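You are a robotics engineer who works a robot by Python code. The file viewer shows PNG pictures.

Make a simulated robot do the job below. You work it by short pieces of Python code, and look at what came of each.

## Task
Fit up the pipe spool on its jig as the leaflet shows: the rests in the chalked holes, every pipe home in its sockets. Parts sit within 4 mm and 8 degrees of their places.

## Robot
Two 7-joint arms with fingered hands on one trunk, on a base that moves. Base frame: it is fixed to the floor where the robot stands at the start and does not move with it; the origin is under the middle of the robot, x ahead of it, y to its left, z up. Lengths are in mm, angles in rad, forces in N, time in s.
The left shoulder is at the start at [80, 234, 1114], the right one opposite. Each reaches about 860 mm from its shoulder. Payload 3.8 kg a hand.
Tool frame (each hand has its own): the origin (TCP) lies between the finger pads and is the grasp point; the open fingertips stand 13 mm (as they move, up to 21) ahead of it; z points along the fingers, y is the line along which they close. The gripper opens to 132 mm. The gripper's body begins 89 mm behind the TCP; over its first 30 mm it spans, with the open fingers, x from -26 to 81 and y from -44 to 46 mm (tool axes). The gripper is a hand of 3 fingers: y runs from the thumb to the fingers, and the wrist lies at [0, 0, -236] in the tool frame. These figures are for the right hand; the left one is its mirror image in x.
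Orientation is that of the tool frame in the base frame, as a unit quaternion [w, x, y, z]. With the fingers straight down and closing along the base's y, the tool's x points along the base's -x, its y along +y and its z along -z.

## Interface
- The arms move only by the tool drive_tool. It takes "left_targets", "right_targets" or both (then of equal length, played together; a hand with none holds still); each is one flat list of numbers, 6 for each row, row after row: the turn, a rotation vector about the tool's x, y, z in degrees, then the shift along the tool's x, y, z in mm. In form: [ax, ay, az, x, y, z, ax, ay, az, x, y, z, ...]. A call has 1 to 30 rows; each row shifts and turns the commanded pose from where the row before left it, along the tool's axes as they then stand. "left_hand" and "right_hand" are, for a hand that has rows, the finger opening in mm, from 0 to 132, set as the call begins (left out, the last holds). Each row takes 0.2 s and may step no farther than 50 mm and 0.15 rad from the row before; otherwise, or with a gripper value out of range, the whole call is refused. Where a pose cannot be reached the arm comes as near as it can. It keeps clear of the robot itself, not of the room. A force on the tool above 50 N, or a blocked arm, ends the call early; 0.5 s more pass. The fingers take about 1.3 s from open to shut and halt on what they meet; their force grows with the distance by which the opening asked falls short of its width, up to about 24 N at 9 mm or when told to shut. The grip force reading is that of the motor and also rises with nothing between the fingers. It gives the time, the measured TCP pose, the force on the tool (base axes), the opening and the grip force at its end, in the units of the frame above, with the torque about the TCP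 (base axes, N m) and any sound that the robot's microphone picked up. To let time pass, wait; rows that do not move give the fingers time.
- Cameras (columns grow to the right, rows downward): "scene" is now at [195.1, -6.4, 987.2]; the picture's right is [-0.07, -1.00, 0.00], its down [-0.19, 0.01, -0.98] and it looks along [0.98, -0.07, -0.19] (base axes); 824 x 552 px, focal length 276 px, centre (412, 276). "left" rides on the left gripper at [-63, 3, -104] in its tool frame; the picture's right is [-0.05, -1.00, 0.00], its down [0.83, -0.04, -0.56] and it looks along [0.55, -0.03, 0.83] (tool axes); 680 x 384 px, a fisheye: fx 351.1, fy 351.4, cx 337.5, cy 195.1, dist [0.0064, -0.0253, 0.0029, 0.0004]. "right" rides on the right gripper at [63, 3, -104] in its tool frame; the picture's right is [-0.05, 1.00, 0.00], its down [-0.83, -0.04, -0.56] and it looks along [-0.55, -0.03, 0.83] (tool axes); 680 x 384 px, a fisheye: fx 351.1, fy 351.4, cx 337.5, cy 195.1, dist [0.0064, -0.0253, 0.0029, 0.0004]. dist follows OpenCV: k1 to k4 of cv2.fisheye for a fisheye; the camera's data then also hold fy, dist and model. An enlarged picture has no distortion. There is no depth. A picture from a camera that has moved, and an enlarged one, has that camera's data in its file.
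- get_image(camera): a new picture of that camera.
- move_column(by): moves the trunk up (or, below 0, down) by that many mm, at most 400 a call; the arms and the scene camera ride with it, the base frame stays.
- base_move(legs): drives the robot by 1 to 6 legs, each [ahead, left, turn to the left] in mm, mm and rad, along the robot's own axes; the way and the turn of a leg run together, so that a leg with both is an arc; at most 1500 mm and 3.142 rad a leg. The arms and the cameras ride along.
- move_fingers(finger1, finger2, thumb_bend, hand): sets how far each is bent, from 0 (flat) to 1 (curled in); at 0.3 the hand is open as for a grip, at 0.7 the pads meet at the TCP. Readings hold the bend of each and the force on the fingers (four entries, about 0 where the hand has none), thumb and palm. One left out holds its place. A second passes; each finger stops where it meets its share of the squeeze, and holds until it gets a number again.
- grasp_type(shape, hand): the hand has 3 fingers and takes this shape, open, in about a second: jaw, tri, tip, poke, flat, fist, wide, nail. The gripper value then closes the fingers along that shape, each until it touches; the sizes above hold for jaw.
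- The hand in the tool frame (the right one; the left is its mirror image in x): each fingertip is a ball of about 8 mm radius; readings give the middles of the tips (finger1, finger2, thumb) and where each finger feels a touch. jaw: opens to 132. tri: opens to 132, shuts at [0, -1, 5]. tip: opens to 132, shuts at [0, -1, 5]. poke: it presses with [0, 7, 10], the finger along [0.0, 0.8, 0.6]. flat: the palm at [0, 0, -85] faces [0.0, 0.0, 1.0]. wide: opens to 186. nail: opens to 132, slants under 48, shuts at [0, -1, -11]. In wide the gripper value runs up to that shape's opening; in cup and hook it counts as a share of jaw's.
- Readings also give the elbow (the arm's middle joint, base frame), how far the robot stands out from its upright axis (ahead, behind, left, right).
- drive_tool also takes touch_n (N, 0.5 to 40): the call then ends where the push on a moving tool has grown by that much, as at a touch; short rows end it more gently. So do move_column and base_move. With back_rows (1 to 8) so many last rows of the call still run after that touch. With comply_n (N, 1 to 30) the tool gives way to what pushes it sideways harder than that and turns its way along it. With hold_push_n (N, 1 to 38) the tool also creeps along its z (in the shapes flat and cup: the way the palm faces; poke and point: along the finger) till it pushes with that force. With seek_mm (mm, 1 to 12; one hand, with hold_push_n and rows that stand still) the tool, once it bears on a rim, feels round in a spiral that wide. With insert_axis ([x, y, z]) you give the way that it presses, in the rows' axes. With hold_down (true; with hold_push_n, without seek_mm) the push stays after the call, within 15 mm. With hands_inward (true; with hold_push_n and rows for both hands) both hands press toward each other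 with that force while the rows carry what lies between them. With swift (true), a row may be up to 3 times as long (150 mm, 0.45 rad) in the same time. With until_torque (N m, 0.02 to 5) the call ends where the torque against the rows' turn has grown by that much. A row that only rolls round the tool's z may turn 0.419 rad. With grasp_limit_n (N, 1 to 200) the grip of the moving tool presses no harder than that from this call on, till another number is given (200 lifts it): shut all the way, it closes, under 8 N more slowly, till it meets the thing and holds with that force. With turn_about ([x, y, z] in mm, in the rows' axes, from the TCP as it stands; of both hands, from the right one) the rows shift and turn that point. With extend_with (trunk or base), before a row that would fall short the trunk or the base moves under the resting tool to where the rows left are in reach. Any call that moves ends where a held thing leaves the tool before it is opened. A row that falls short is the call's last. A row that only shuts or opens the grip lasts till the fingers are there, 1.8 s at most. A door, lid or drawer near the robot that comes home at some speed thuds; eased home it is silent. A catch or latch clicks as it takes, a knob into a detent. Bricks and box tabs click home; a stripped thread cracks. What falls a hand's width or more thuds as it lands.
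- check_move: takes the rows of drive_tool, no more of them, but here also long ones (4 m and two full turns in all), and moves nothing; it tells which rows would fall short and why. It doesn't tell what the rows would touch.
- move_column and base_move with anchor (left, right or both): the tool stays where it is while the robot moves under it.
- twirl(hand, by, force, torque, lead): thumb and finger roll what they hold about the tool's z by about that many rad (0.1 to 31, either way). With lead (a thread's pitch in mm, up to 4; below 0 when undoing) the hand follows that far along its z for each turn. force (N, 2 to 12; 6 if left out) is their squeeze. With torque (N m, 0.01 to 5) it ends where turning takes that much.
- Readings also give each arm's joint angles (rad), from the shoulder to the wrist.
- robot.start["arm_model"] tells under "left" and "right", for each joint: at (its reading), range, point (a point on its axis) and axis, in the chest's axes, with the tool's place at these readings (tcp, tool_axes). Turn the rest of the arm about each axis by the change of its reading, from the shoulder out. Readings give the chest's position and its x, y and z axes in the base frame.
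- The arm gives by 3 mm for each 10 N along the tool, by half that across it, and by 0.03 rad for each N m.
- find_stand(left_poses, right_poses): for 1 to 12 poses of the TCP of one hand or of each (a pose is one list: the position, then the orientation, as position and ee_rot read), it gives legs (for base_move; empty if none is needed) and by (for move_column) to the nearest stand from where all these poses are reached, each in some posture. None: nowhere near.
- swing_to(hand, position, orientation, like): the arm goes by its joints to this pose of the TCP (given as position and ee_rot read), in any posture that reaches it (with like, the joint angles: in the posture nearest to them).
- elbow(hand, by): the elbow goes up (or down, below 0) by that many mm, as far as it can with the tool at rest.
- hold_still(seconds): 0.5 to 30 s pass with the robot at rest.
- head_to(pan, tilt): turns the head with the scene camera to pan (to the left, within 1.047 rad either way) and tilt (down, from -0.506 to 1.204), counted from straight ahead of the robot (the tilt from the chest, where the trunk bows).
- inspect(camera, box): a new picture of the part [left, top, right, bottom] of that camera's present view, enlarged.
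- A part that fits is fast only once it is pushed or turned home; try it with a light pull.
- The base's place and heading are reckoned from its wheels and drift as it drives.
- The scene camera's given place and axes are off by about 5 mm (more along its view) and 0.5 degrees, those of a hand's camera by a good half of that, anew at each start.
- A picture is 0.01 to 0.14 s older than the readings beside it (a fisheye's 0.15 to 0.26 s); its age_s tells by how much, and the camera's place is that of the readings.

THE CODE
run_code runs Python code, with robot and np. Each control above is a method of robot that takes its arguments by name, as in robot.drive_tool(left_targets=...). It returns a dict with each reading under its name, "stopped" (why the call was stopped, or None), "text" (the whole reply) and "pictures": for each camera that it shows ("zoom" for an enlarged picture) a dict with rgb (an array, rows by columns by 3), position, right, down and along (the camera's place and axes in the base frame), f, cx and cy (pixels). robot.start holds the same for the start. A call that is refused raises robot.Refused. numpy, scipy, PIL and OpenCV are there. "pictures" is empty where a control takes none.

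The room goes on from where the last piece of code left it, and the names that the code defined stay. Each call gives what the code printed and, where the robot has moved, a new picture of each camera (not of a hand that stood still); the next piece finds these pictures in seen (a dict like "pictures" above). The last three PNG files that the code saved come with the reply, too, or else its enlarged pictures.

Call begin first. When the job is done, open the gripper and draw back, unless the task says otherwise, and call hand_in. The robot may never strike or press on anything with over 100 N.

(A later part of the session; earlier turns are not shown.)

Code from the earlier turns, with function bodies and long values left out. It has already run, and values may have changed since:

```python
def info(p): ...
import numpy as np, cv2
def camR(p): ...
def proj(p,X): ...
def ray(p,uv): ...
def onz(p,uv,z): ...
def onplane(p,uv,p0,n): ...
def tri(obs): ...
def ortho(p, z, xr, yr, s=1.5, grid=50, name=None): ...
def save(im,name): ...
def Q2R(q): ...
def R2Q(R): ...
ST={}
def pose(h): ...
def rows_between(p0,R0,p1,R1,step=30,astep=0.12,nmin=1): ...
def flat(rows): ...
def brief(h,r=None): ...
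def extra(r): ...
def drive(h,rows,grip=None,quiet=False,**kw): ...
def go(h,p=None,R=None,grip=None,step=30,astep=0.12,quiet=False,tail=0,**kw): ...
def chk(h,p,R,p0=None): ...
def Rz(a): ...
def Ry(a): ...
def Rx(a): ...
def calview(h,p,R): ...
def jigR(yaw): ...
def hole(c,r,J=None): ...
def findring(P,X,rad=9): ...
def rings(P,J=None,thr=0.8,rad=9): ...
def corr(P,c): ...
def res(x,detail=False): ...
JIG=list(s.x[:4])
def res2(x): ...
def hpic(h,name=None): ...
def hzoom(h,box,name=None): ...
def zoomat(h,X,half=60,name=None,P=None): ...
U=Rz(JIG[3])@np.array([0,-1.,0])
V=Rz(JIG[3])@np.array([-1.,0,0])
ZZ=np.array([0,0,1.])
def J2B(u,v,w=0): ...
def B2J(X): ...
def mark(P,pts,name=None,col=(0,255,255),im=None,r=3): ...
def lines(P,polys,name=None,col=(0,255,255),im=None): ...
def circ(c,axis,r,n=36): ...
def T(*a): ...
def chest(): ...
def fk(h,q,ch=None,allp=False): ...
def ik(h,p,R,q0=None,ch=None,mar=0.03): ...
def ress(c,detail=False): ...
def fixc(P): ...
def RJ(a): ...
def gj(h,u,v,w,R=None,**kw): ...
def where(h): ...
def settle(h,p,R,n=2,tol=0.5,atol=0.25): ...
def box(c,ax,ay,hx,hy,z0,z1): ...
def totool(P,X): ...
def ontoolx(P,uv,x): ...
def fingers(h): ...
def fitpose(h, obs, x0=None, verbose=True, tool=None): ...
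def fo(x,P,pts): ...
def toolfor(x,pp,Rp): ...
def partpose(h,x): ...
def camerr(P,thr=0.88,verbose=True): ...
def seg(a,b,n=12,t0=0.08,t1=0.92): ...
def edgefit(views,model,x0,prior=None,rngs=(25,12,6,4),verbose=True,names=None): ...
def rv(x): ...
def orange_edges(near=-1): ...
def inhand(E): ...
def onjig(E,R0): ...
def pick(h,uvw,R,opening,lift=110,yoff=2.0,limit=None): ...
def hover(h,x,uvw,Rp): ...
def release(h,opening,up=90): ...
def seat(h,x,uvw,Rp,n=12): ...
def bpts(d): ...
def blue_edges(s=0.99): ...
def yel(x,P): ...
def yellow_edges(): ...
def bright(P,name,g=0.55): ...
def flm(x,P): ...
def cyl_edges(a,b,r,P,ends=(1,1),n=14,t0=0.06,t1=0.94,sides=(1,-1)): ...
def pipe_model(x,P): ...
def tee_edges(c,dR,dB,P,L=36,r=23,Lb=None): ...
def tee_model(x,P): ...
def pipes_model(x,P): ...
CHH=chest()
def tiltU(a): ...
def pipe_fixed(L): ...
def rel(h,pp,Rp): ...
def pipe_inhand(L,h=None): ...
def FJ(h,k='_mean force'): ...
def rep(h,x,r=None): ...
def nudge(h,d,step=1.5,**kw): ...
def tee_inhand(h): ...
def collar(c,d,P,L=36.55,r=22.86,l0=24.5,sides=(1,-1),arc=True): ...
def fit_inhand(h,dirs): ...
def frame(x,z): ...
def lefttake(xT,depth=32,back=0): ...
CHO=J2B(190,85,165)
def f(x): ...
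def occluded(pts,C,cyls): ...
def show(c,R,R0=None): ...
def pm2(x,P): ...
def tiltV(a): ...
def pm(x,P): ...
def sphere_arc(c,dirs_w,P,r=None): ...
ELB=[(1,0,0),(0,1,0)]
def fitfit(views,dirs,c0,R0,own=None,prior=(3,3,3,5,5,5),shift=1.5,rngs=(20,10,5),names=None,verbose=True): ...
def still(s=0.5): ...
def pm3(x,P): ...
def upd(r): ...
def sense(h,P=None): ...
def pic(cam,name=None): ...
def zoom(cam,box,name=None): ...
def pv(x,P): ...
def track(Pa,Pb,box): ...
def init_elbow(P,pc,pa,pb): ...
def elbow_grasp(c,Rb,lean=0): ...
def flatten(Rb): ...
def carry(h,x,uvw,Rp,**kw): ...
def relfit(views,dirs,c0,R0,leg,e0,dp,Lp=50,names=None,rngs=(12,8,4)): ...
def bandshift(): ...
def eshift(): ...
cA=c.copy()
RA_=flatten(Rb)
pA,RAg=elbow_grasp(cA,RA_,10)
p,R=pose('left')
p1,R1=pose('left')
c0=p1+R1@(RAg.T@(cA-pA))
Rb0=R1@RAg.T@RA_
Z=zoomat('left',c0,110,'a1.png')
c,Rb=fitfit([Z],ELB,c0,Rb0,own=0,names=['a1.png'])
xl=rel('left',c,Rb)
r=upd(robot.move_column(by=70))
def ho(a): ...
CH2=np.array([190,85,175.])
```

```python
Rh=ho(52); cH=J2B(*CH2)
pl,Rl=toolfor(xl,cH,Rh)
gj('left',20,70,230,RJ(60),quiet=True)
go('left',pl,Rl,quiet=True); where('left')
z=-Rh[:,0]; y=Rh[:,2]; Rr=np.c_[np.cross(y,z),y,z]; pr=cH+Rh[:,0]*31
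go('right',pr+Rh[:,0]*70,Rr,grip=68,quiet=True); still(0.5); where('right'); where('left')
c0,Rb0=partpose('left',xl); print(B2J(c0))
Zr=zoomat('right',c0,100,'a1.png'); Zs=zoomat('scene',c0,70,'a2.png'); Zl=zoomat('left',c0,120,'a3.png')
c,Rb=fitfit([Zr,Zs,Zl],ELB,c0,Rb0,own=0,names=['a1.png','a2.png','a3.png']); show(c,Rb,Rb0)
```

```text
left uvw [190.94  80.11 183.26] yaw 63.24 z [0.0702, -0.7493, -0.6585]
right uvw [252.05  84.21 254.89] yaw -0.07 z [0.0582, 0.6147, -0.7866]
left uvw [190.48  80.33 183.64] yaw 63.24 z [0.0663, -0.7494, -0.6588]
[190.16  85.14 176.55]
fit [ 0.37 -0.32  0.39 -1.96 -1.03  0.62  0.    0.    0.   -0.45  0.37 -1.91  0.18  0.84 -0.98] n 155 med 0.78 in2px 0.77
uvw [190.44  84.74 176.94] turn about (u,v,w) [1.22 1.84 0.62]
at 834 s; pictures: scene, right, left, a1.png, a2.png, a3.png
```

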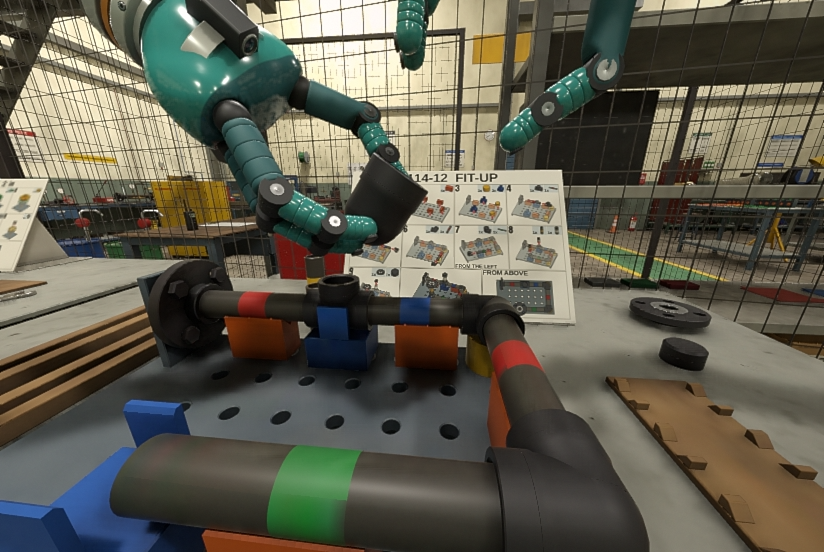

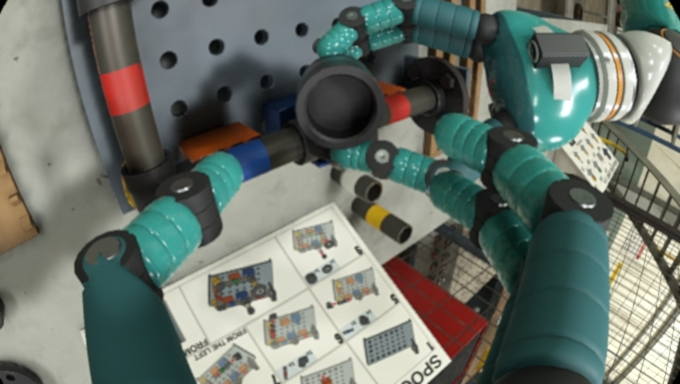

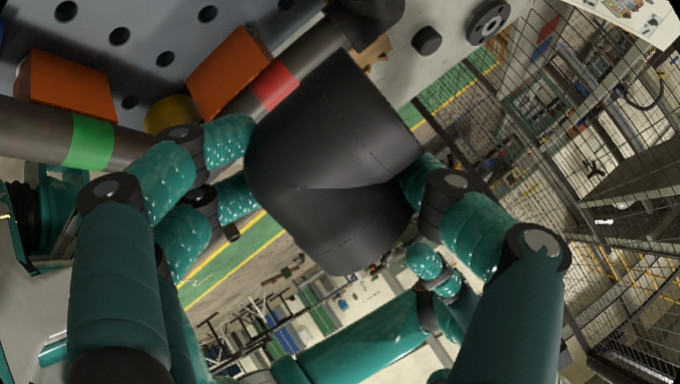

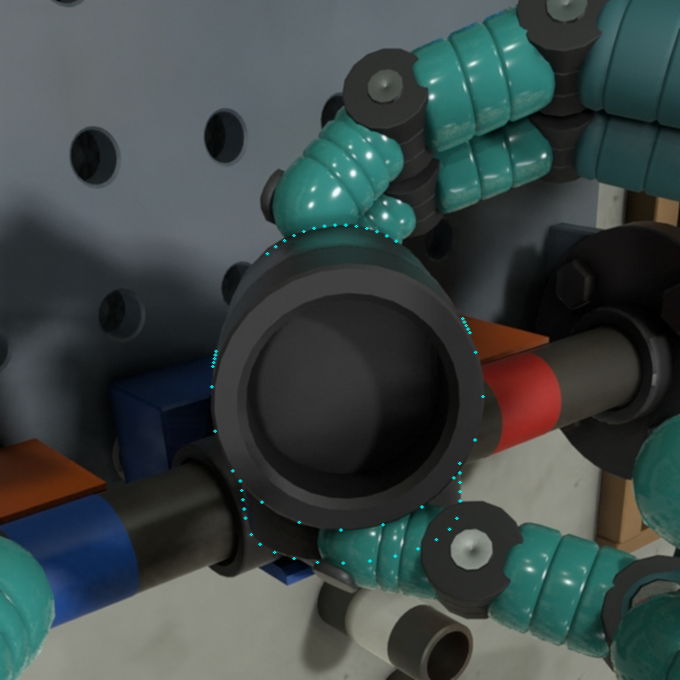

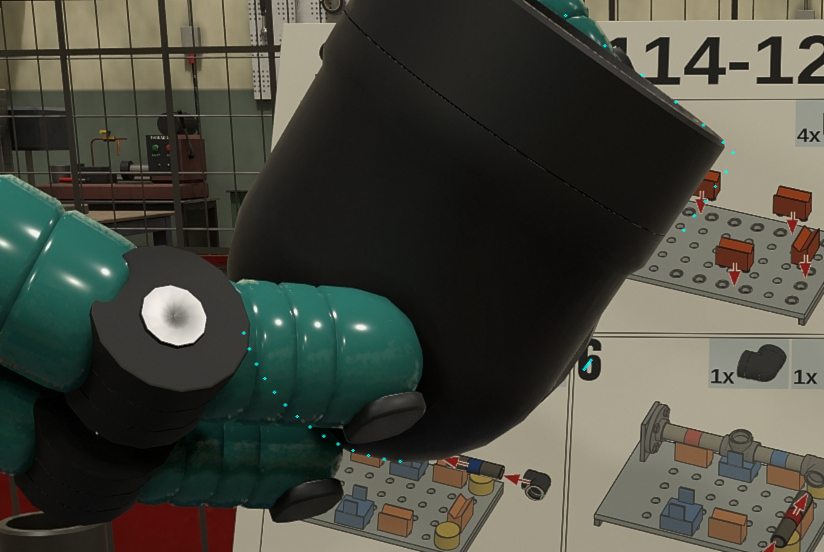

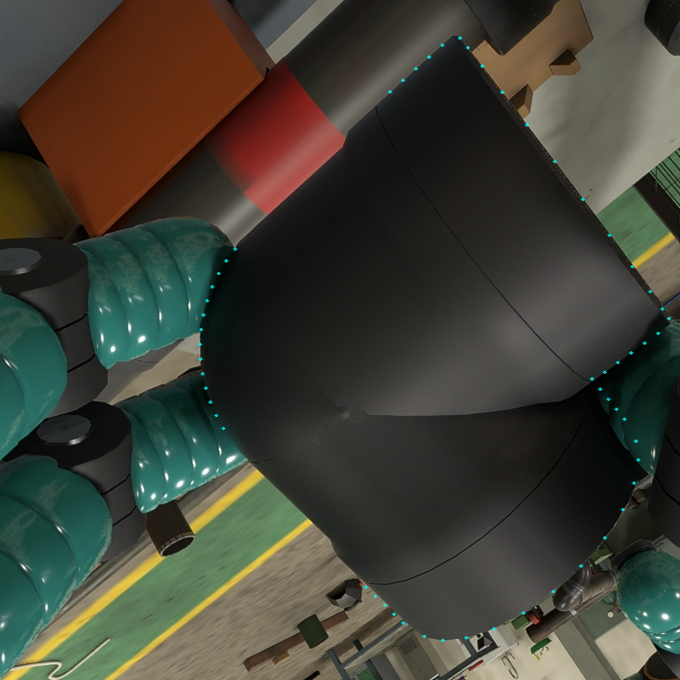

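```python
cE,RbE=c,Rb
z=-RbE[:,0]; y=RbE[:,2]; Rr=np.c_[np.cross(y,z),y,z]; pr=cE+RbE[:,0]*31.5-y*1.2
r=go('right',pr-z*25,Rr,step=15,touch_n=6,quiet=True); print(r['stopped'])
r=go('right',pr,Rr,step=8,touch_n=6,quiet=True); print(r['stopped']); still(0.5)
p,R=pose('right'); print('err in tool',R.T@(pr-p),FJ('right'),FJ('left'))
```

```text
None
None
err in tool [-0.57 -0.06 -0.37] [ 0.07 -0.01 -0.24] [ 0.07  0.03 -4.1 ]
at 838 s; pictures: scene, right
```

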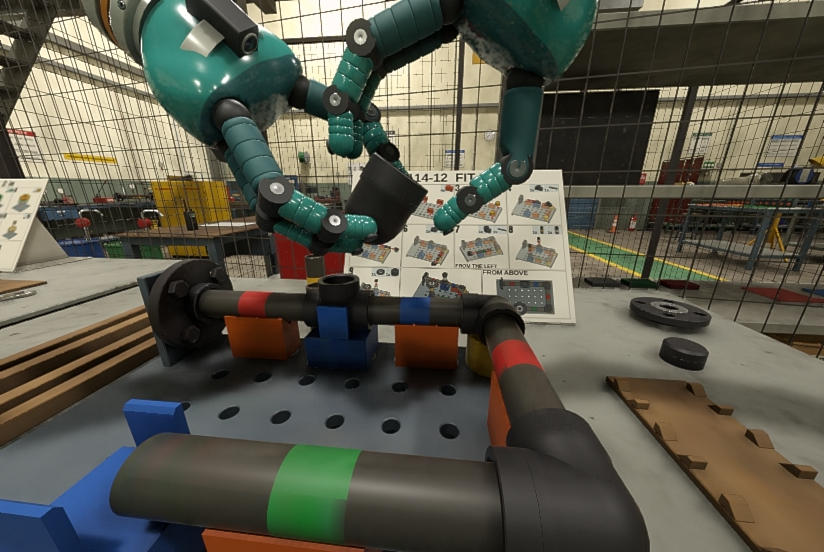

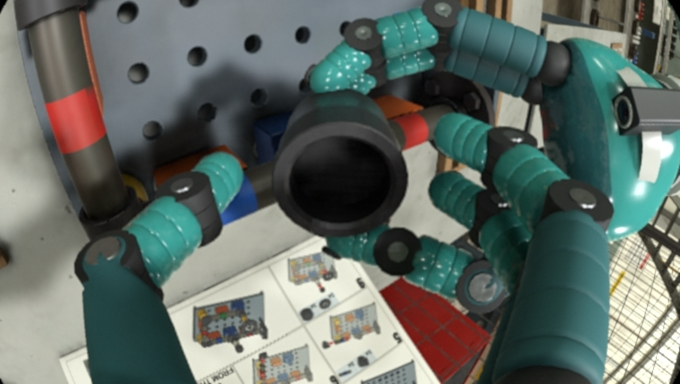

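```python
print(ST['right_grip_width'])
drive('right',[[0]*6]*2,grip=0); fingers('right'); still(0.5); print(FJ('right'),FJ('left')); fingers('left')
```

```text
67.8
right t 839.5 p [ 408.7    6.7 1094.6] z [0.071, 0.585, -0.808] y [0.057, 0.806, 0.589] F [-0.6, 0.6, -0.1] T [-0.03, -0.07, 0.09] w 40.3 gf 23.6 stop: None
  bend [0.58, 0.57, 0.58] ff [10.4, 11.5, 0.1, 0.0, 21.9, 0.0] tips [[12.5, 28.2, 4.6], [-11.6, 30.1, 4.9], [0.8, -27.2, 4.5]]
[-0.92  1.28 -0.06] [ 0.48 -1.05 -3.49]
  bend [0.55, 0.57, 0.55] ff [13.0, 11.1, 0.0, 0.0, 27.8, 0.0] tips [[-11.5, 32.1, 5.3], [11.7, 30.4, 5.3], [0.9, -33.3, 4.2]]
at 840 s; pictures: scene, right
```

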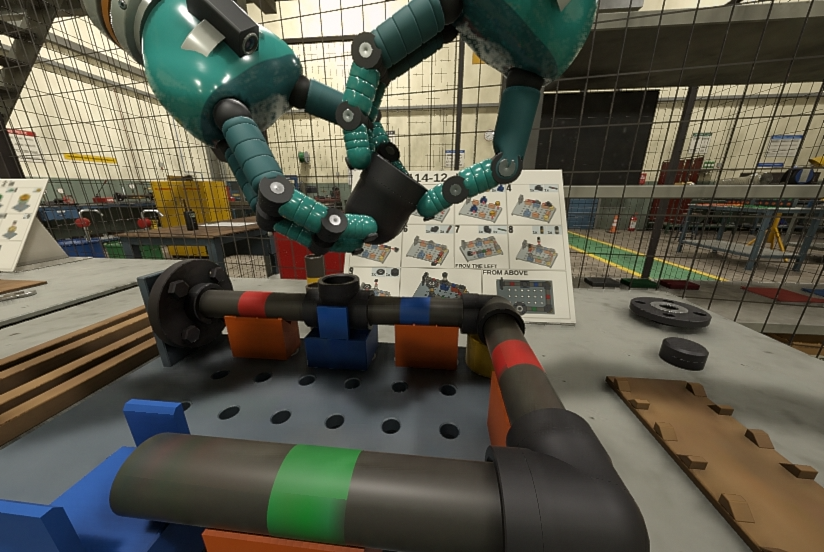

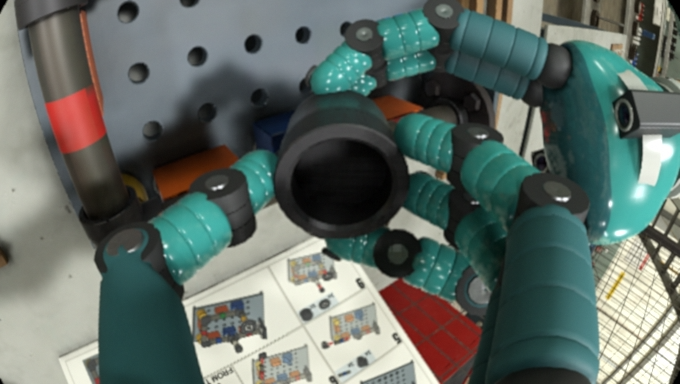

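```python
upd(robot.move_fingers(finger1=0.44,finger2=0.44,thumb_bend=0.44,hand='left')); still(0.5); fingers('left'); fingers('right'); print(FJ('right'),FJ('left'))
```

```text
bend [0.44, 0.44, 0.44] ff [0.0, 0.0, 0.0, 0.0, 0.0, 0.0] tips [[-11.6, 51.1, 4.6], [12.0, 50.7, 5.4], [0.4, -52.8, 4.4]]
  bend [0.59, 0.57, 0.58] ff [9.6, 11.3, 0.1, 0.0, 23.4, 0.0] tips [[12.0, 27.8, 4.9], [-11.5, 28.5, 5.5], [0.8, -27.2, 4.5]]
[0.06 0.1  0.15] [-0.14  0.05 -0.04]
at 842 s; pictures: scene, left
```

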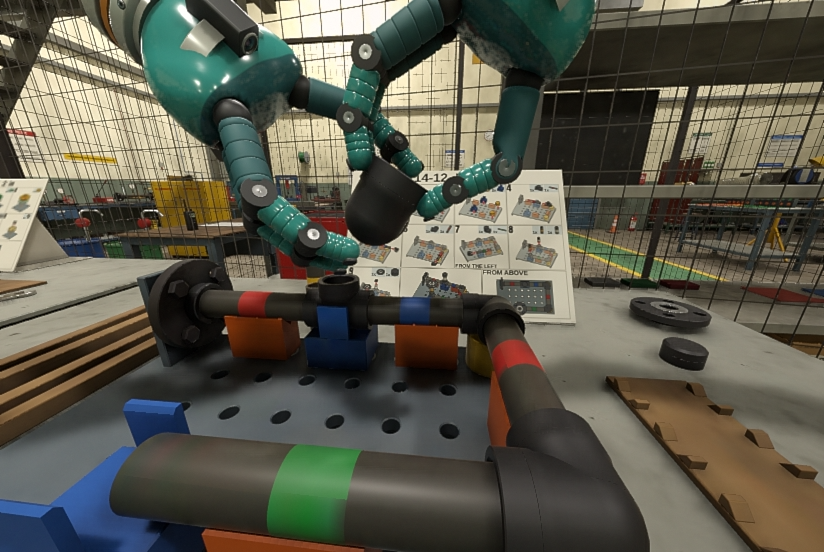

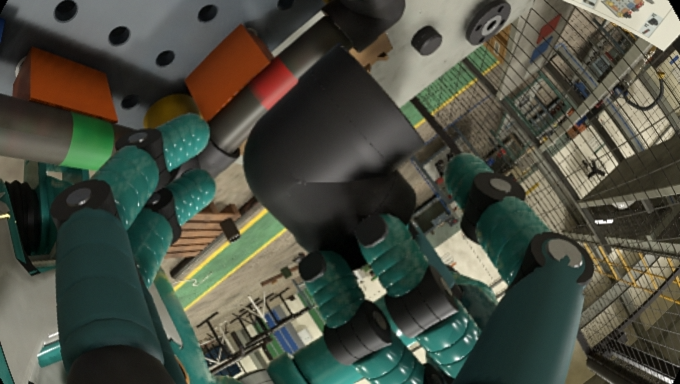

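```python
xr=rel('right',cE,RbE); print(xr)
p,R=pose('left'); go('left',p-R[:,2]*70,R,step=15,quiet=True)
gj('left',-20,80,230,RJ(60),quiet=True)
gj('left',-90,100,200,RJ(90),grip=70,quiet=True)
gj('right',190,100,200,RJ(-90),quiet=True,astep=0.09); still(0.5); where('right'); fingers('right'); print(FJ('right'))
c0,Rb0=partpose('right',xr); print(B2J(c0),np.c_[U,V,ZZ].T@Rb0)
Zr=zoomat('right',c0,120,'a1.png'); Zs=zoomat('scene',c0+[0,0,8],90,'a2.png')
c,Rb=fitfit([Zr,Zs],ELB,c0,Rb0,own=0,names=['a1.png','a2.png']); show(c,Rb,Rb0)
```

```text
[ -1.32   1.38  30.43 -69.46  69.63  69.31]
right uvw [189.63  99.78 202.08] yaw -90.03 z [0.0001, 0.0022, -1.0]
  bend [0.59, 0.57, 0.59] ff [6.1, 8.8, 0.1, 0.1, 14.9, 0.0] tips [[11.5, 25.8, 4.6], [-11.5, 28.5, 5.5], [-1.0, -28.0, 4.2]]
[-0.33 -0.35  0.04]
[190.88  98.4  171.64] [[ 0.01  1.    0.  ]
 [ 0.01  0.   -1.  ]
 [ 1.   -0.01  0.01]]
fit [-1.5   0.94 -1.35  3.71  2.34 -1.26  0.   -0.    0.   -1.32 -0.48 -0.98] n 115 med 0.61 in2px 0.83
uvw [190.1   99.99 170.3 ] turn about (u,v,w) [-2.7  -3.46 -1.26]
at 852 s; pictures: scene, right, left, a1.png, a2.png
```

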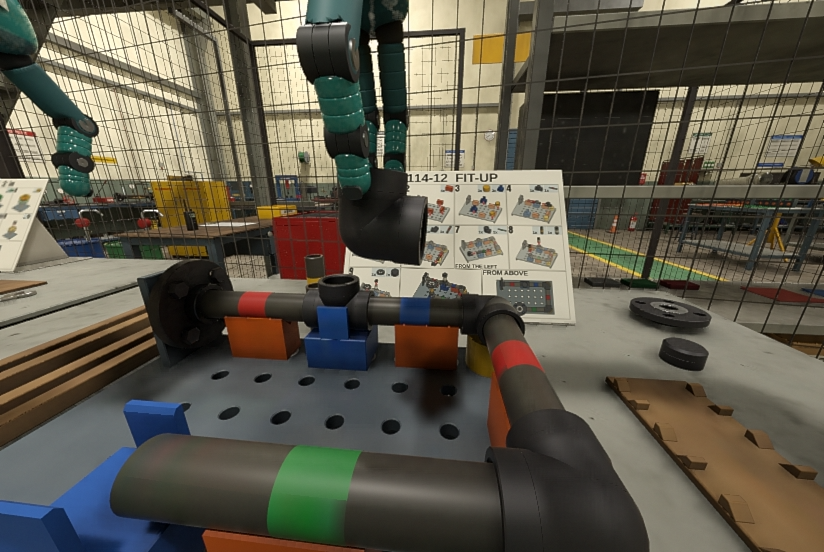

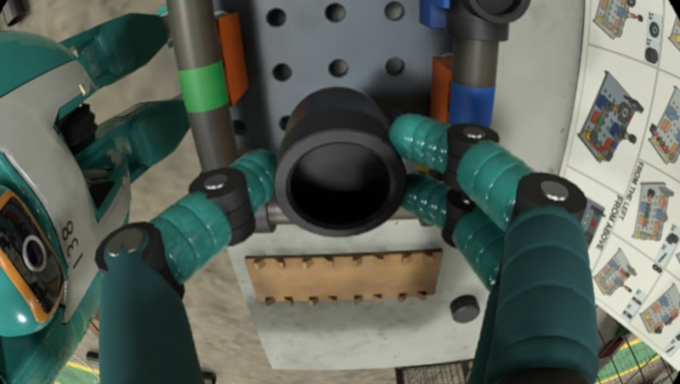

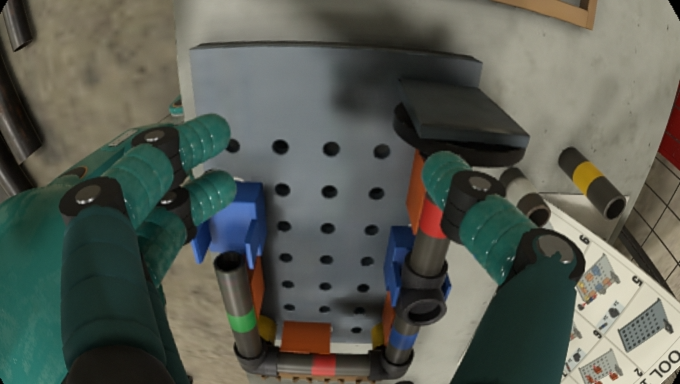

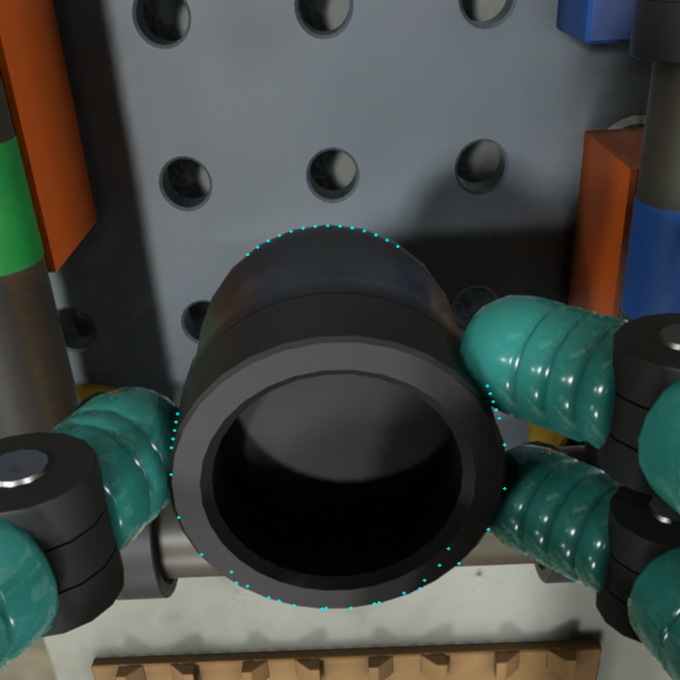

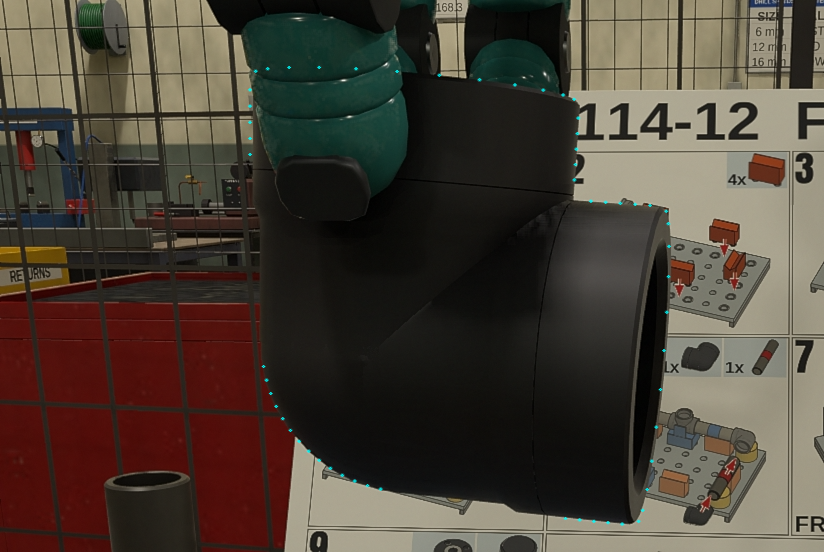

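```python
xr=rel('right',c,Rb); print(xr)
RE3=np.c_[ZZ,U,np.cross(ZZ,U)]
gj('left',-160,120,200,RJ(90),quiet=True)
upd(robot.head_to(pan=0.85,tilt=0.5))
carry('right',xr,(56,199.5,150),RE3,quiet=True)
carry('right',xr,(56,199.5,108),RE3,quiet=True,touch_n=6,step=12); still(0.5); fingers('right')
c0,Rb0=partpose('right',xr); print(B2J(c0))
Zr=zoomat('right',c0,120,'a1.png'); Zs=zoomat('scene',c0+[0,0,-10],110,'a2.png'); Zl=zoomat('left',c0,70,'a3.png')
c,Rb=fitfit([Zr,Zs,Zl],ELB,c0,Rb0,own=0,names=['a1.png','a2.png','a3.png']); show(c,Rb,RE3)
```

```text
[ -0.54  -0.2   31.78 -66.73  69.54  74.05]
  bend [0.59, 0.57, 0.59] ff [5.6, 9.2, 0.0, 0.1, 14.5, 0.1] tips [[11.5, 25.8, 4.6], [-11.5, 28.5, 5.5], [-1.0, -28.0, 4.2]]
[ 56.04 199.45 108.76]
fit [ 0.6  -2.08 -6.57  0.97 -0.39  0.89  0.    0.    0.   -2.66  0.33  6.27 -1.86 -4.41  2.72] n 152 med 0.55 in2px 0.77
uvw [ 58.06 198.64 102.19] turn about (u,v,w) [ 0.21 -1.05  0.66]
at 859 s; pictures: scene, right, left, a1.png, a2.png, a3.png
```

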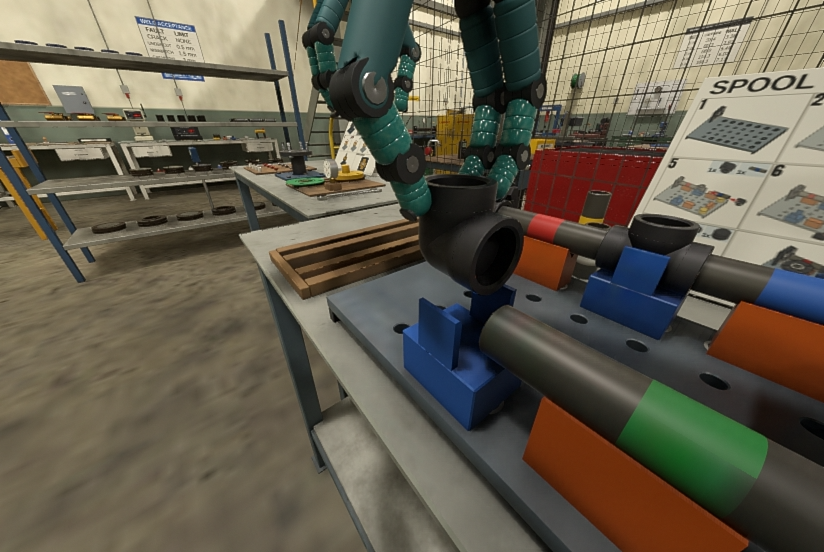

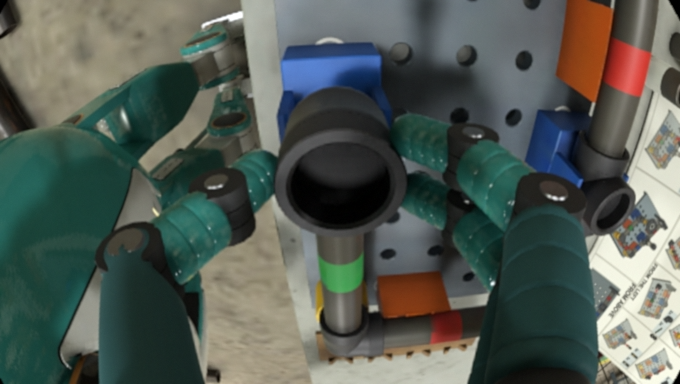

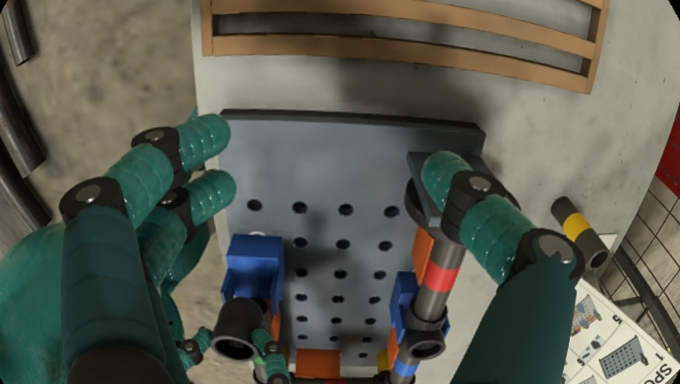

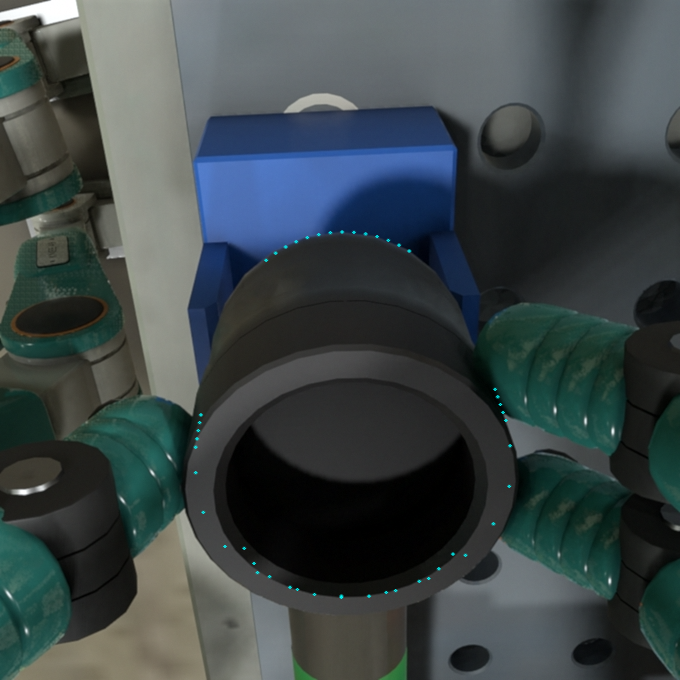

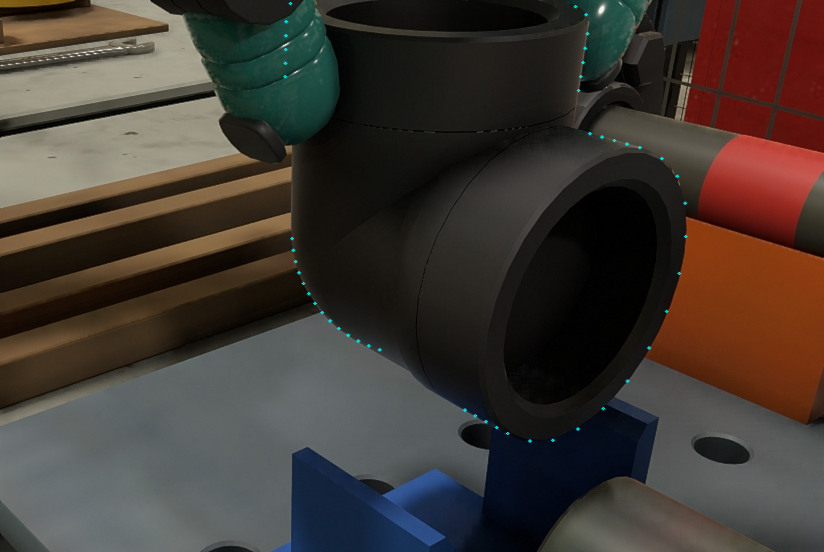

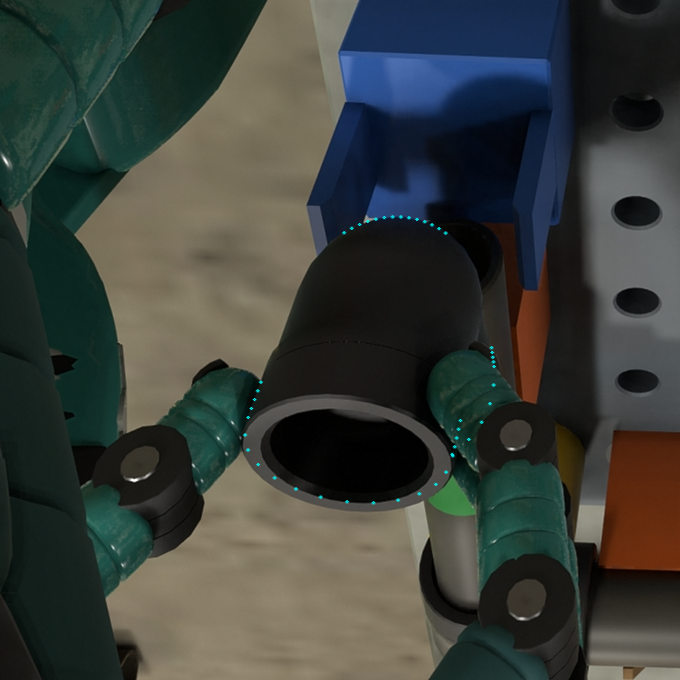

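```python
for px in [(196,161),(456,149)]: print('base top',B2J(onz(Zr,px,JIG[2]+38.7)))
for px in [(190,308),(464,294),(479,293)]: print('cheek top',B2J(onz(Zr,px,JIG[2]+76)))
for px in [(291,615),(407,612),(295,678),(407,678)]: print('green',B2J(onz(Zr,px,JIG[2]+62)))
def mouth_model(x,P):
    c=c0+Rb0[:,0]*36.55+x[:3]; d=rv(x[3:6])@Rb0[:,0]
    a=np.linspace(0,2*np.pi,40); e1=np.cross(d,U); e1/=np.linalg.norm(e1); e2=np.cross(d,e1)
    return [c+17.2*(np.cos(a)[:,None]*e1+np.sin(a)[:,None]*e2)]
E=mouth_model(np.zeros(6),Zr)[0]
mark(Zr,np.concatenate([E]+collar(c0,Rb0[:,0],Zr)+[sphere_arc(c0,[Rb0[:,0],Rb0[:,1]],Zr)]),'a1.png',r=1)
```

```text
base top [ 40.99 227.94  38.7 ]
base top [ 41.01 170.27  38.7 ]
cheek top [ 58.84 228.18  76.  ]
cheek top [ 58.71 173.32  76.  ]
cheek top [ 58.65 170.3   76.  ]
green [158.92 214.91  62.  ]
green [160.19 181.99  62.  ]
green [185.33 215.51  62.  ]
green [188.08 181.62  62.  ]
at 859 s; pictures: a1.png
```

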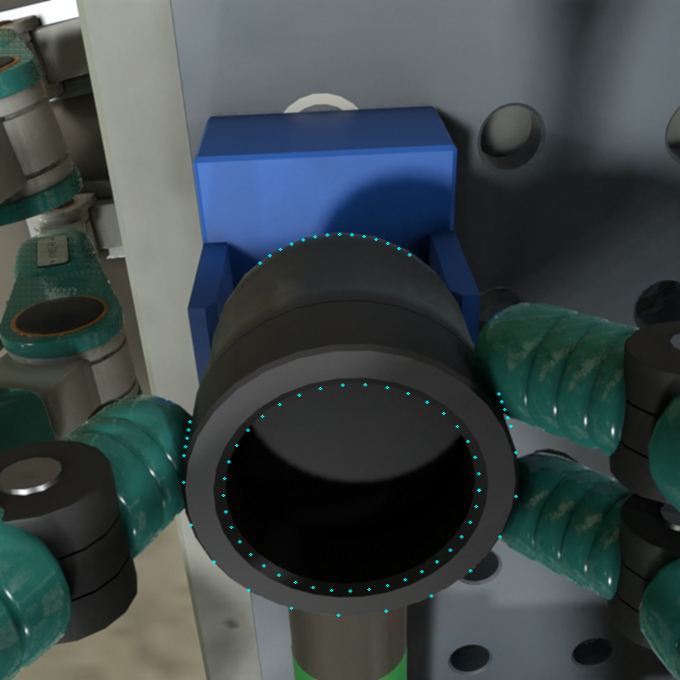

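```python
pt,Rt=toolfor(xr,J2B(56,199.0,85),RE3)
r=go('right',pt,Rt,step=6,touch_n=5,quiet=True); rep('right',xr,r)
if not r['stopped']:
    pt,Rt=toolfor(xr,J2B(56,199.0,63.5),RE3)
    r=go('right',pt,Rt,step=3,touch_n=5,quiet=True); rep('right',xr,r)
c0,Rb0=partpose('right',xr)
Zs=zoomat('scene',J2B(88,199,66),100,'a2.png')
```

```text
part [ 57.04 199.8   85.47] F(u,v,w) [0.36 0.08 0.07] T [0.05, 0.02, 0.01] w 39.2 | 
part [ 55.85 199.62  63.76] F(u,v,w) [0.17 1.24 0.08] T [0.01, 0.02, -0.03] w 39.2 |
at 863 s; pictures: scene, right, a2.png
```

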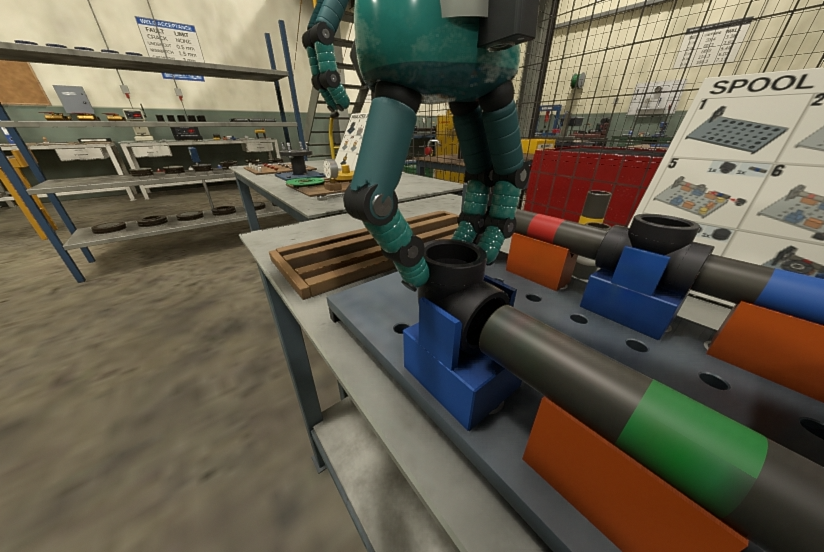

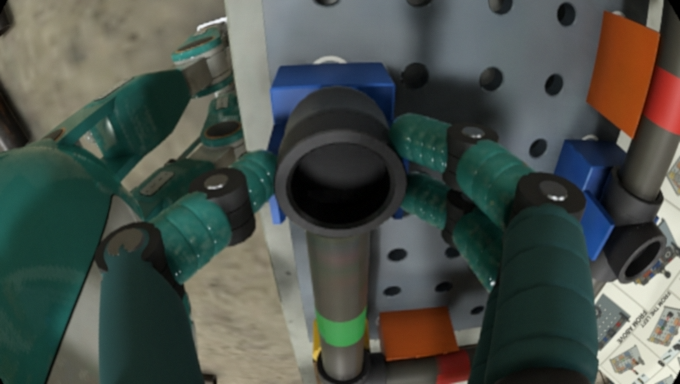

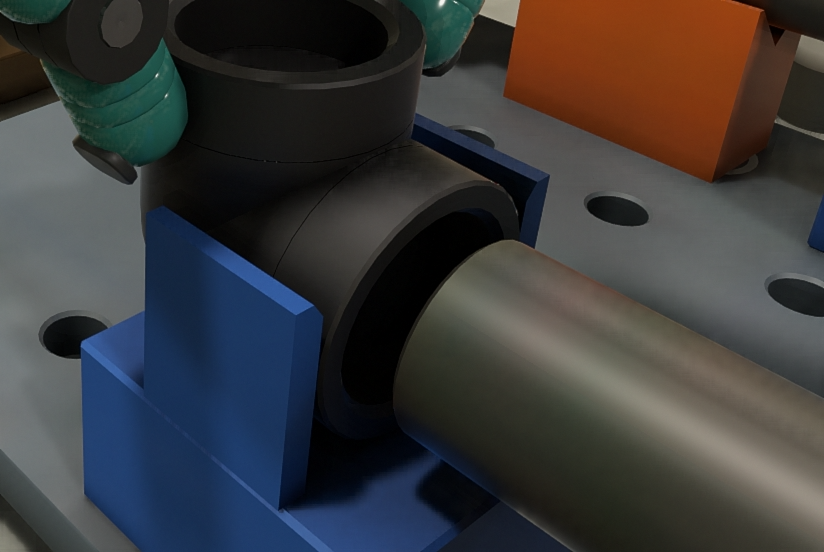

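```python
r=nudge('right',(0,0.7,-1.0),step=1); rep('right',xr,r)
for i in range(4):
    if FJ('right')[2]>1.0: break
    r=nudge('right',(0,0,-0.7),step=1); rep('right',xr,r)
c0,Rb0=partpose('right',xr)
Zs=zoomat('scene',J2B(88,199,66),100,'a2.png'); Zl=zoomat('left',J2B(88,199,66),60,'a3.png')
d=relfit([Zs,Zl],ELB,c0,Rb0,1,J2B(100,199,61.8),U,names=['a2.png','a3.png'])
```

```text
part [ 55.26 199.68  63.21] F(u,v,w) [-0.42  0.25  0.01] T [0.04, 0.02, 0.0] w 39.2 | 
part [ 55.37 199.59  63.22] F(u,v,w) [-0.3  -0.08 -0.12] T [0.02, -0.03, -0.03] w 39.2 | 
part [ 55.52 198.83  62.72] F(u,v,w) [ 0.    0.34 -0.06] T [0.01, 0.01, 0.04] w 39.2 | 
part [ 55.42 198.97  62.21] F(u,v,w) [ 0.04 -0.17  2.04] T [0.04, 0.08, -0.03] w 39.5 | 
pipe end [ 99.76 200.73  62.06] minus mouth [ 5.74 -0.67 -0.08] fitting [ 57.48 200.59  62.11] turn [-0.16  0.07 -1.04]
at 868 s; pictures: scene, a2.png, a3.png
```

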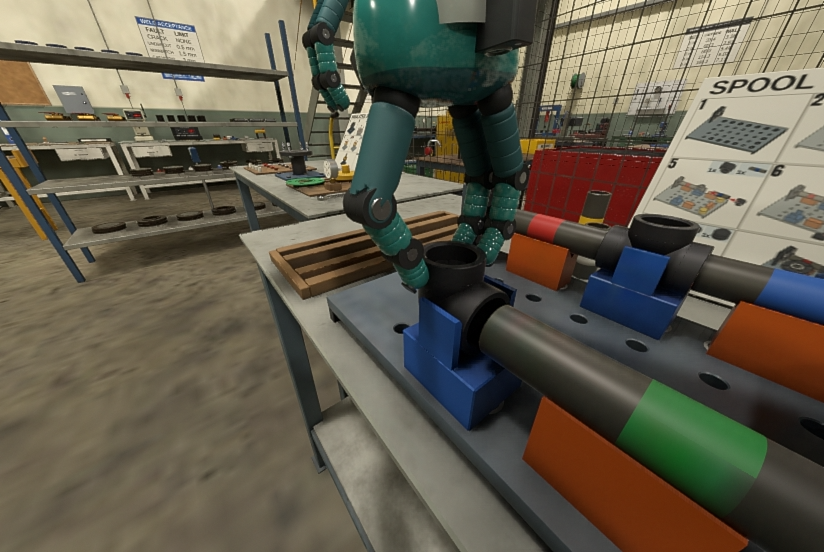

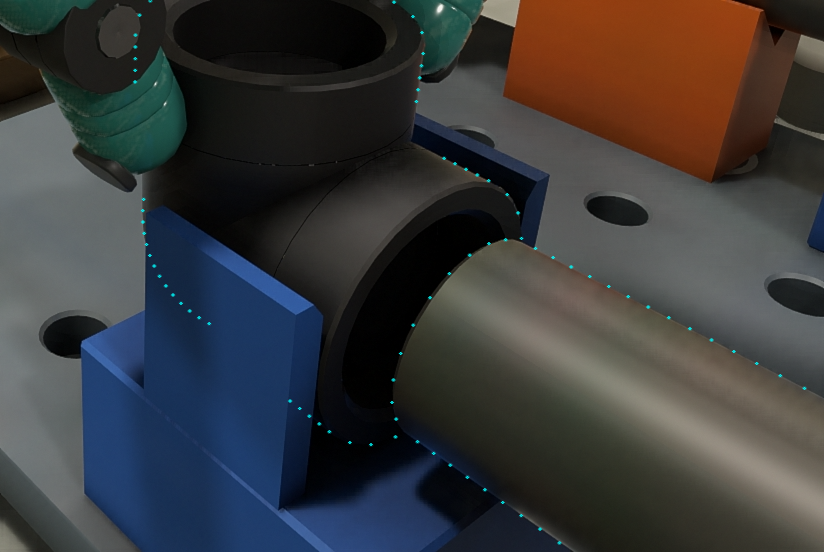

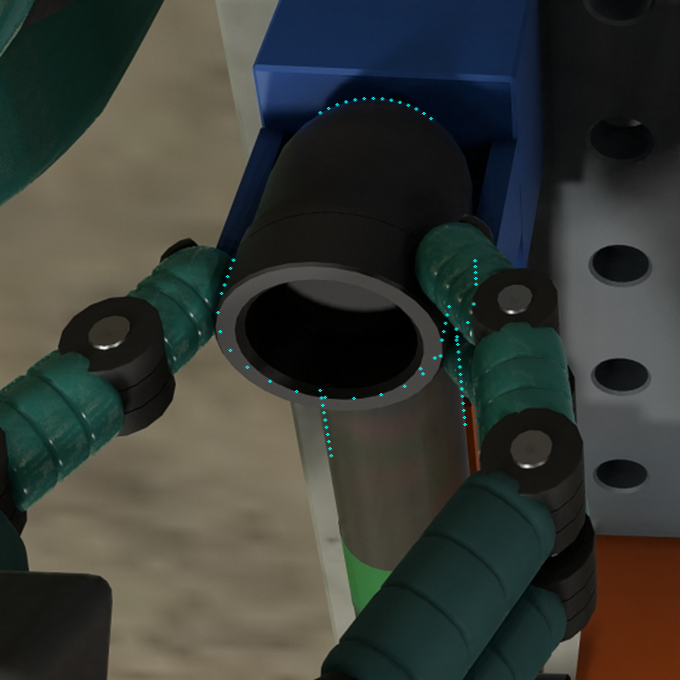

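```python
def gz(): return hzoom('scene',[560,340,800,501],None)
G0=gz()
r=nudge('right',(3.5,0,0.3),step=1.5); rep('right',xr,r)
for i in range(6):
    r=nudge('right',(2,0,0),step=1); rep('right',xr,r); G=gz(); print('   band shift px',track(G0,G,[200,150,400,350]))
    if FJ('right')[0]<-2.5: break
Zs=zoomat('scene',J2B(88,199,66),100,'a2.png')
```

```text
part [ 59.33 198.28  61.75] F(u,v,w) [-1.94  0.11  1.04] T [0.06, 0.06, 0.0] w 38.8 | 
part [ 61.08 198.32  61.44] F(u,v,w) [-2.69  0.03  2.87] T [0.05, 0.01, -0.02] w 39.0 | 
   band shift px [2 1]
at 871 s; pictures: scene, right, a2.png
```

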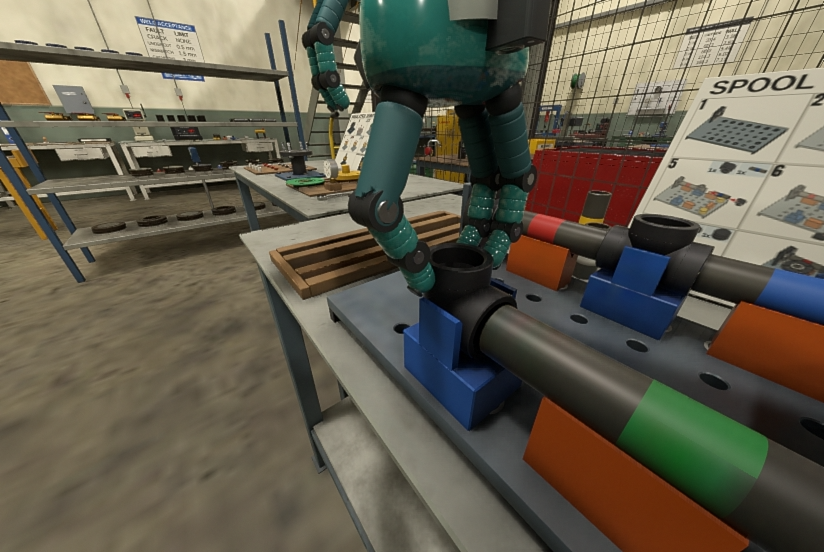

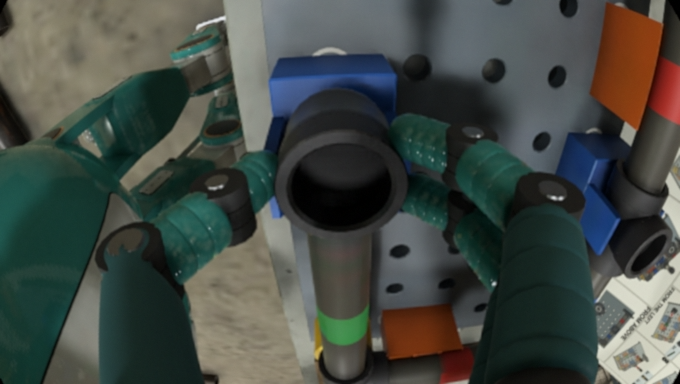

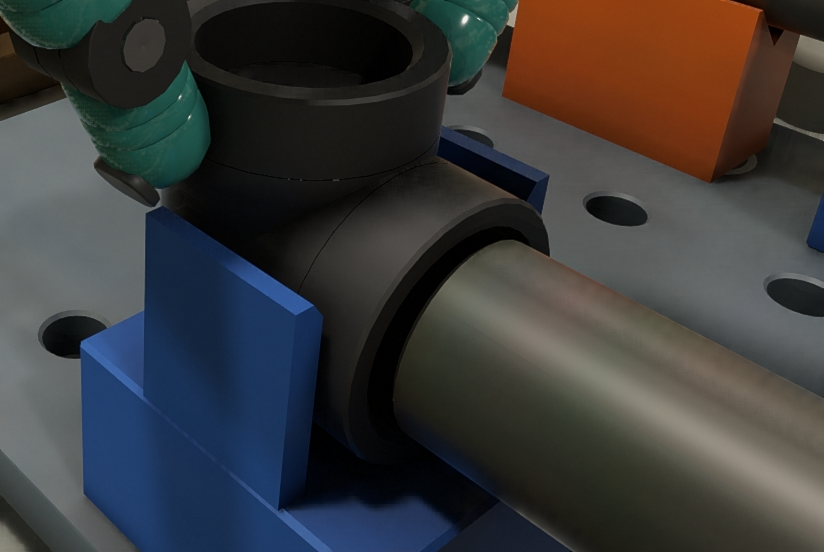

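```python
r=nudge('right',(-0.3,0.3,1.0),step=1); rep('right',xr,r)
c0,Rb0=partpose('right',xr)
Zs=zoomat('scene',J2B(88,199,66),100,'a2.png'); Zr=hzoom('right',[240,80,440,384],'a1.png')
d=relfit([Zs],ELB,c0+U*1.5+V*1.5,Rb0,1,J2B(99.8,200.7,62),U,names=['a2.png'],rngs=(8,5,3))
```

```text
part [ 61.09 198.34  61.61] F(u,v,w) [-0.17  0.33  0.65] T [0.0, 0.08, 0.02] w 39.4 | 
pipe end [ 99.71 200.37  61.87] minus mouth [ 0.38 -1.14 -0.18] fitting [ 62.8  201.78  63.03] turn [ 0.1  -1.51  0.67]
at 872 s; pictures: scene, a1.png, a2.png
```

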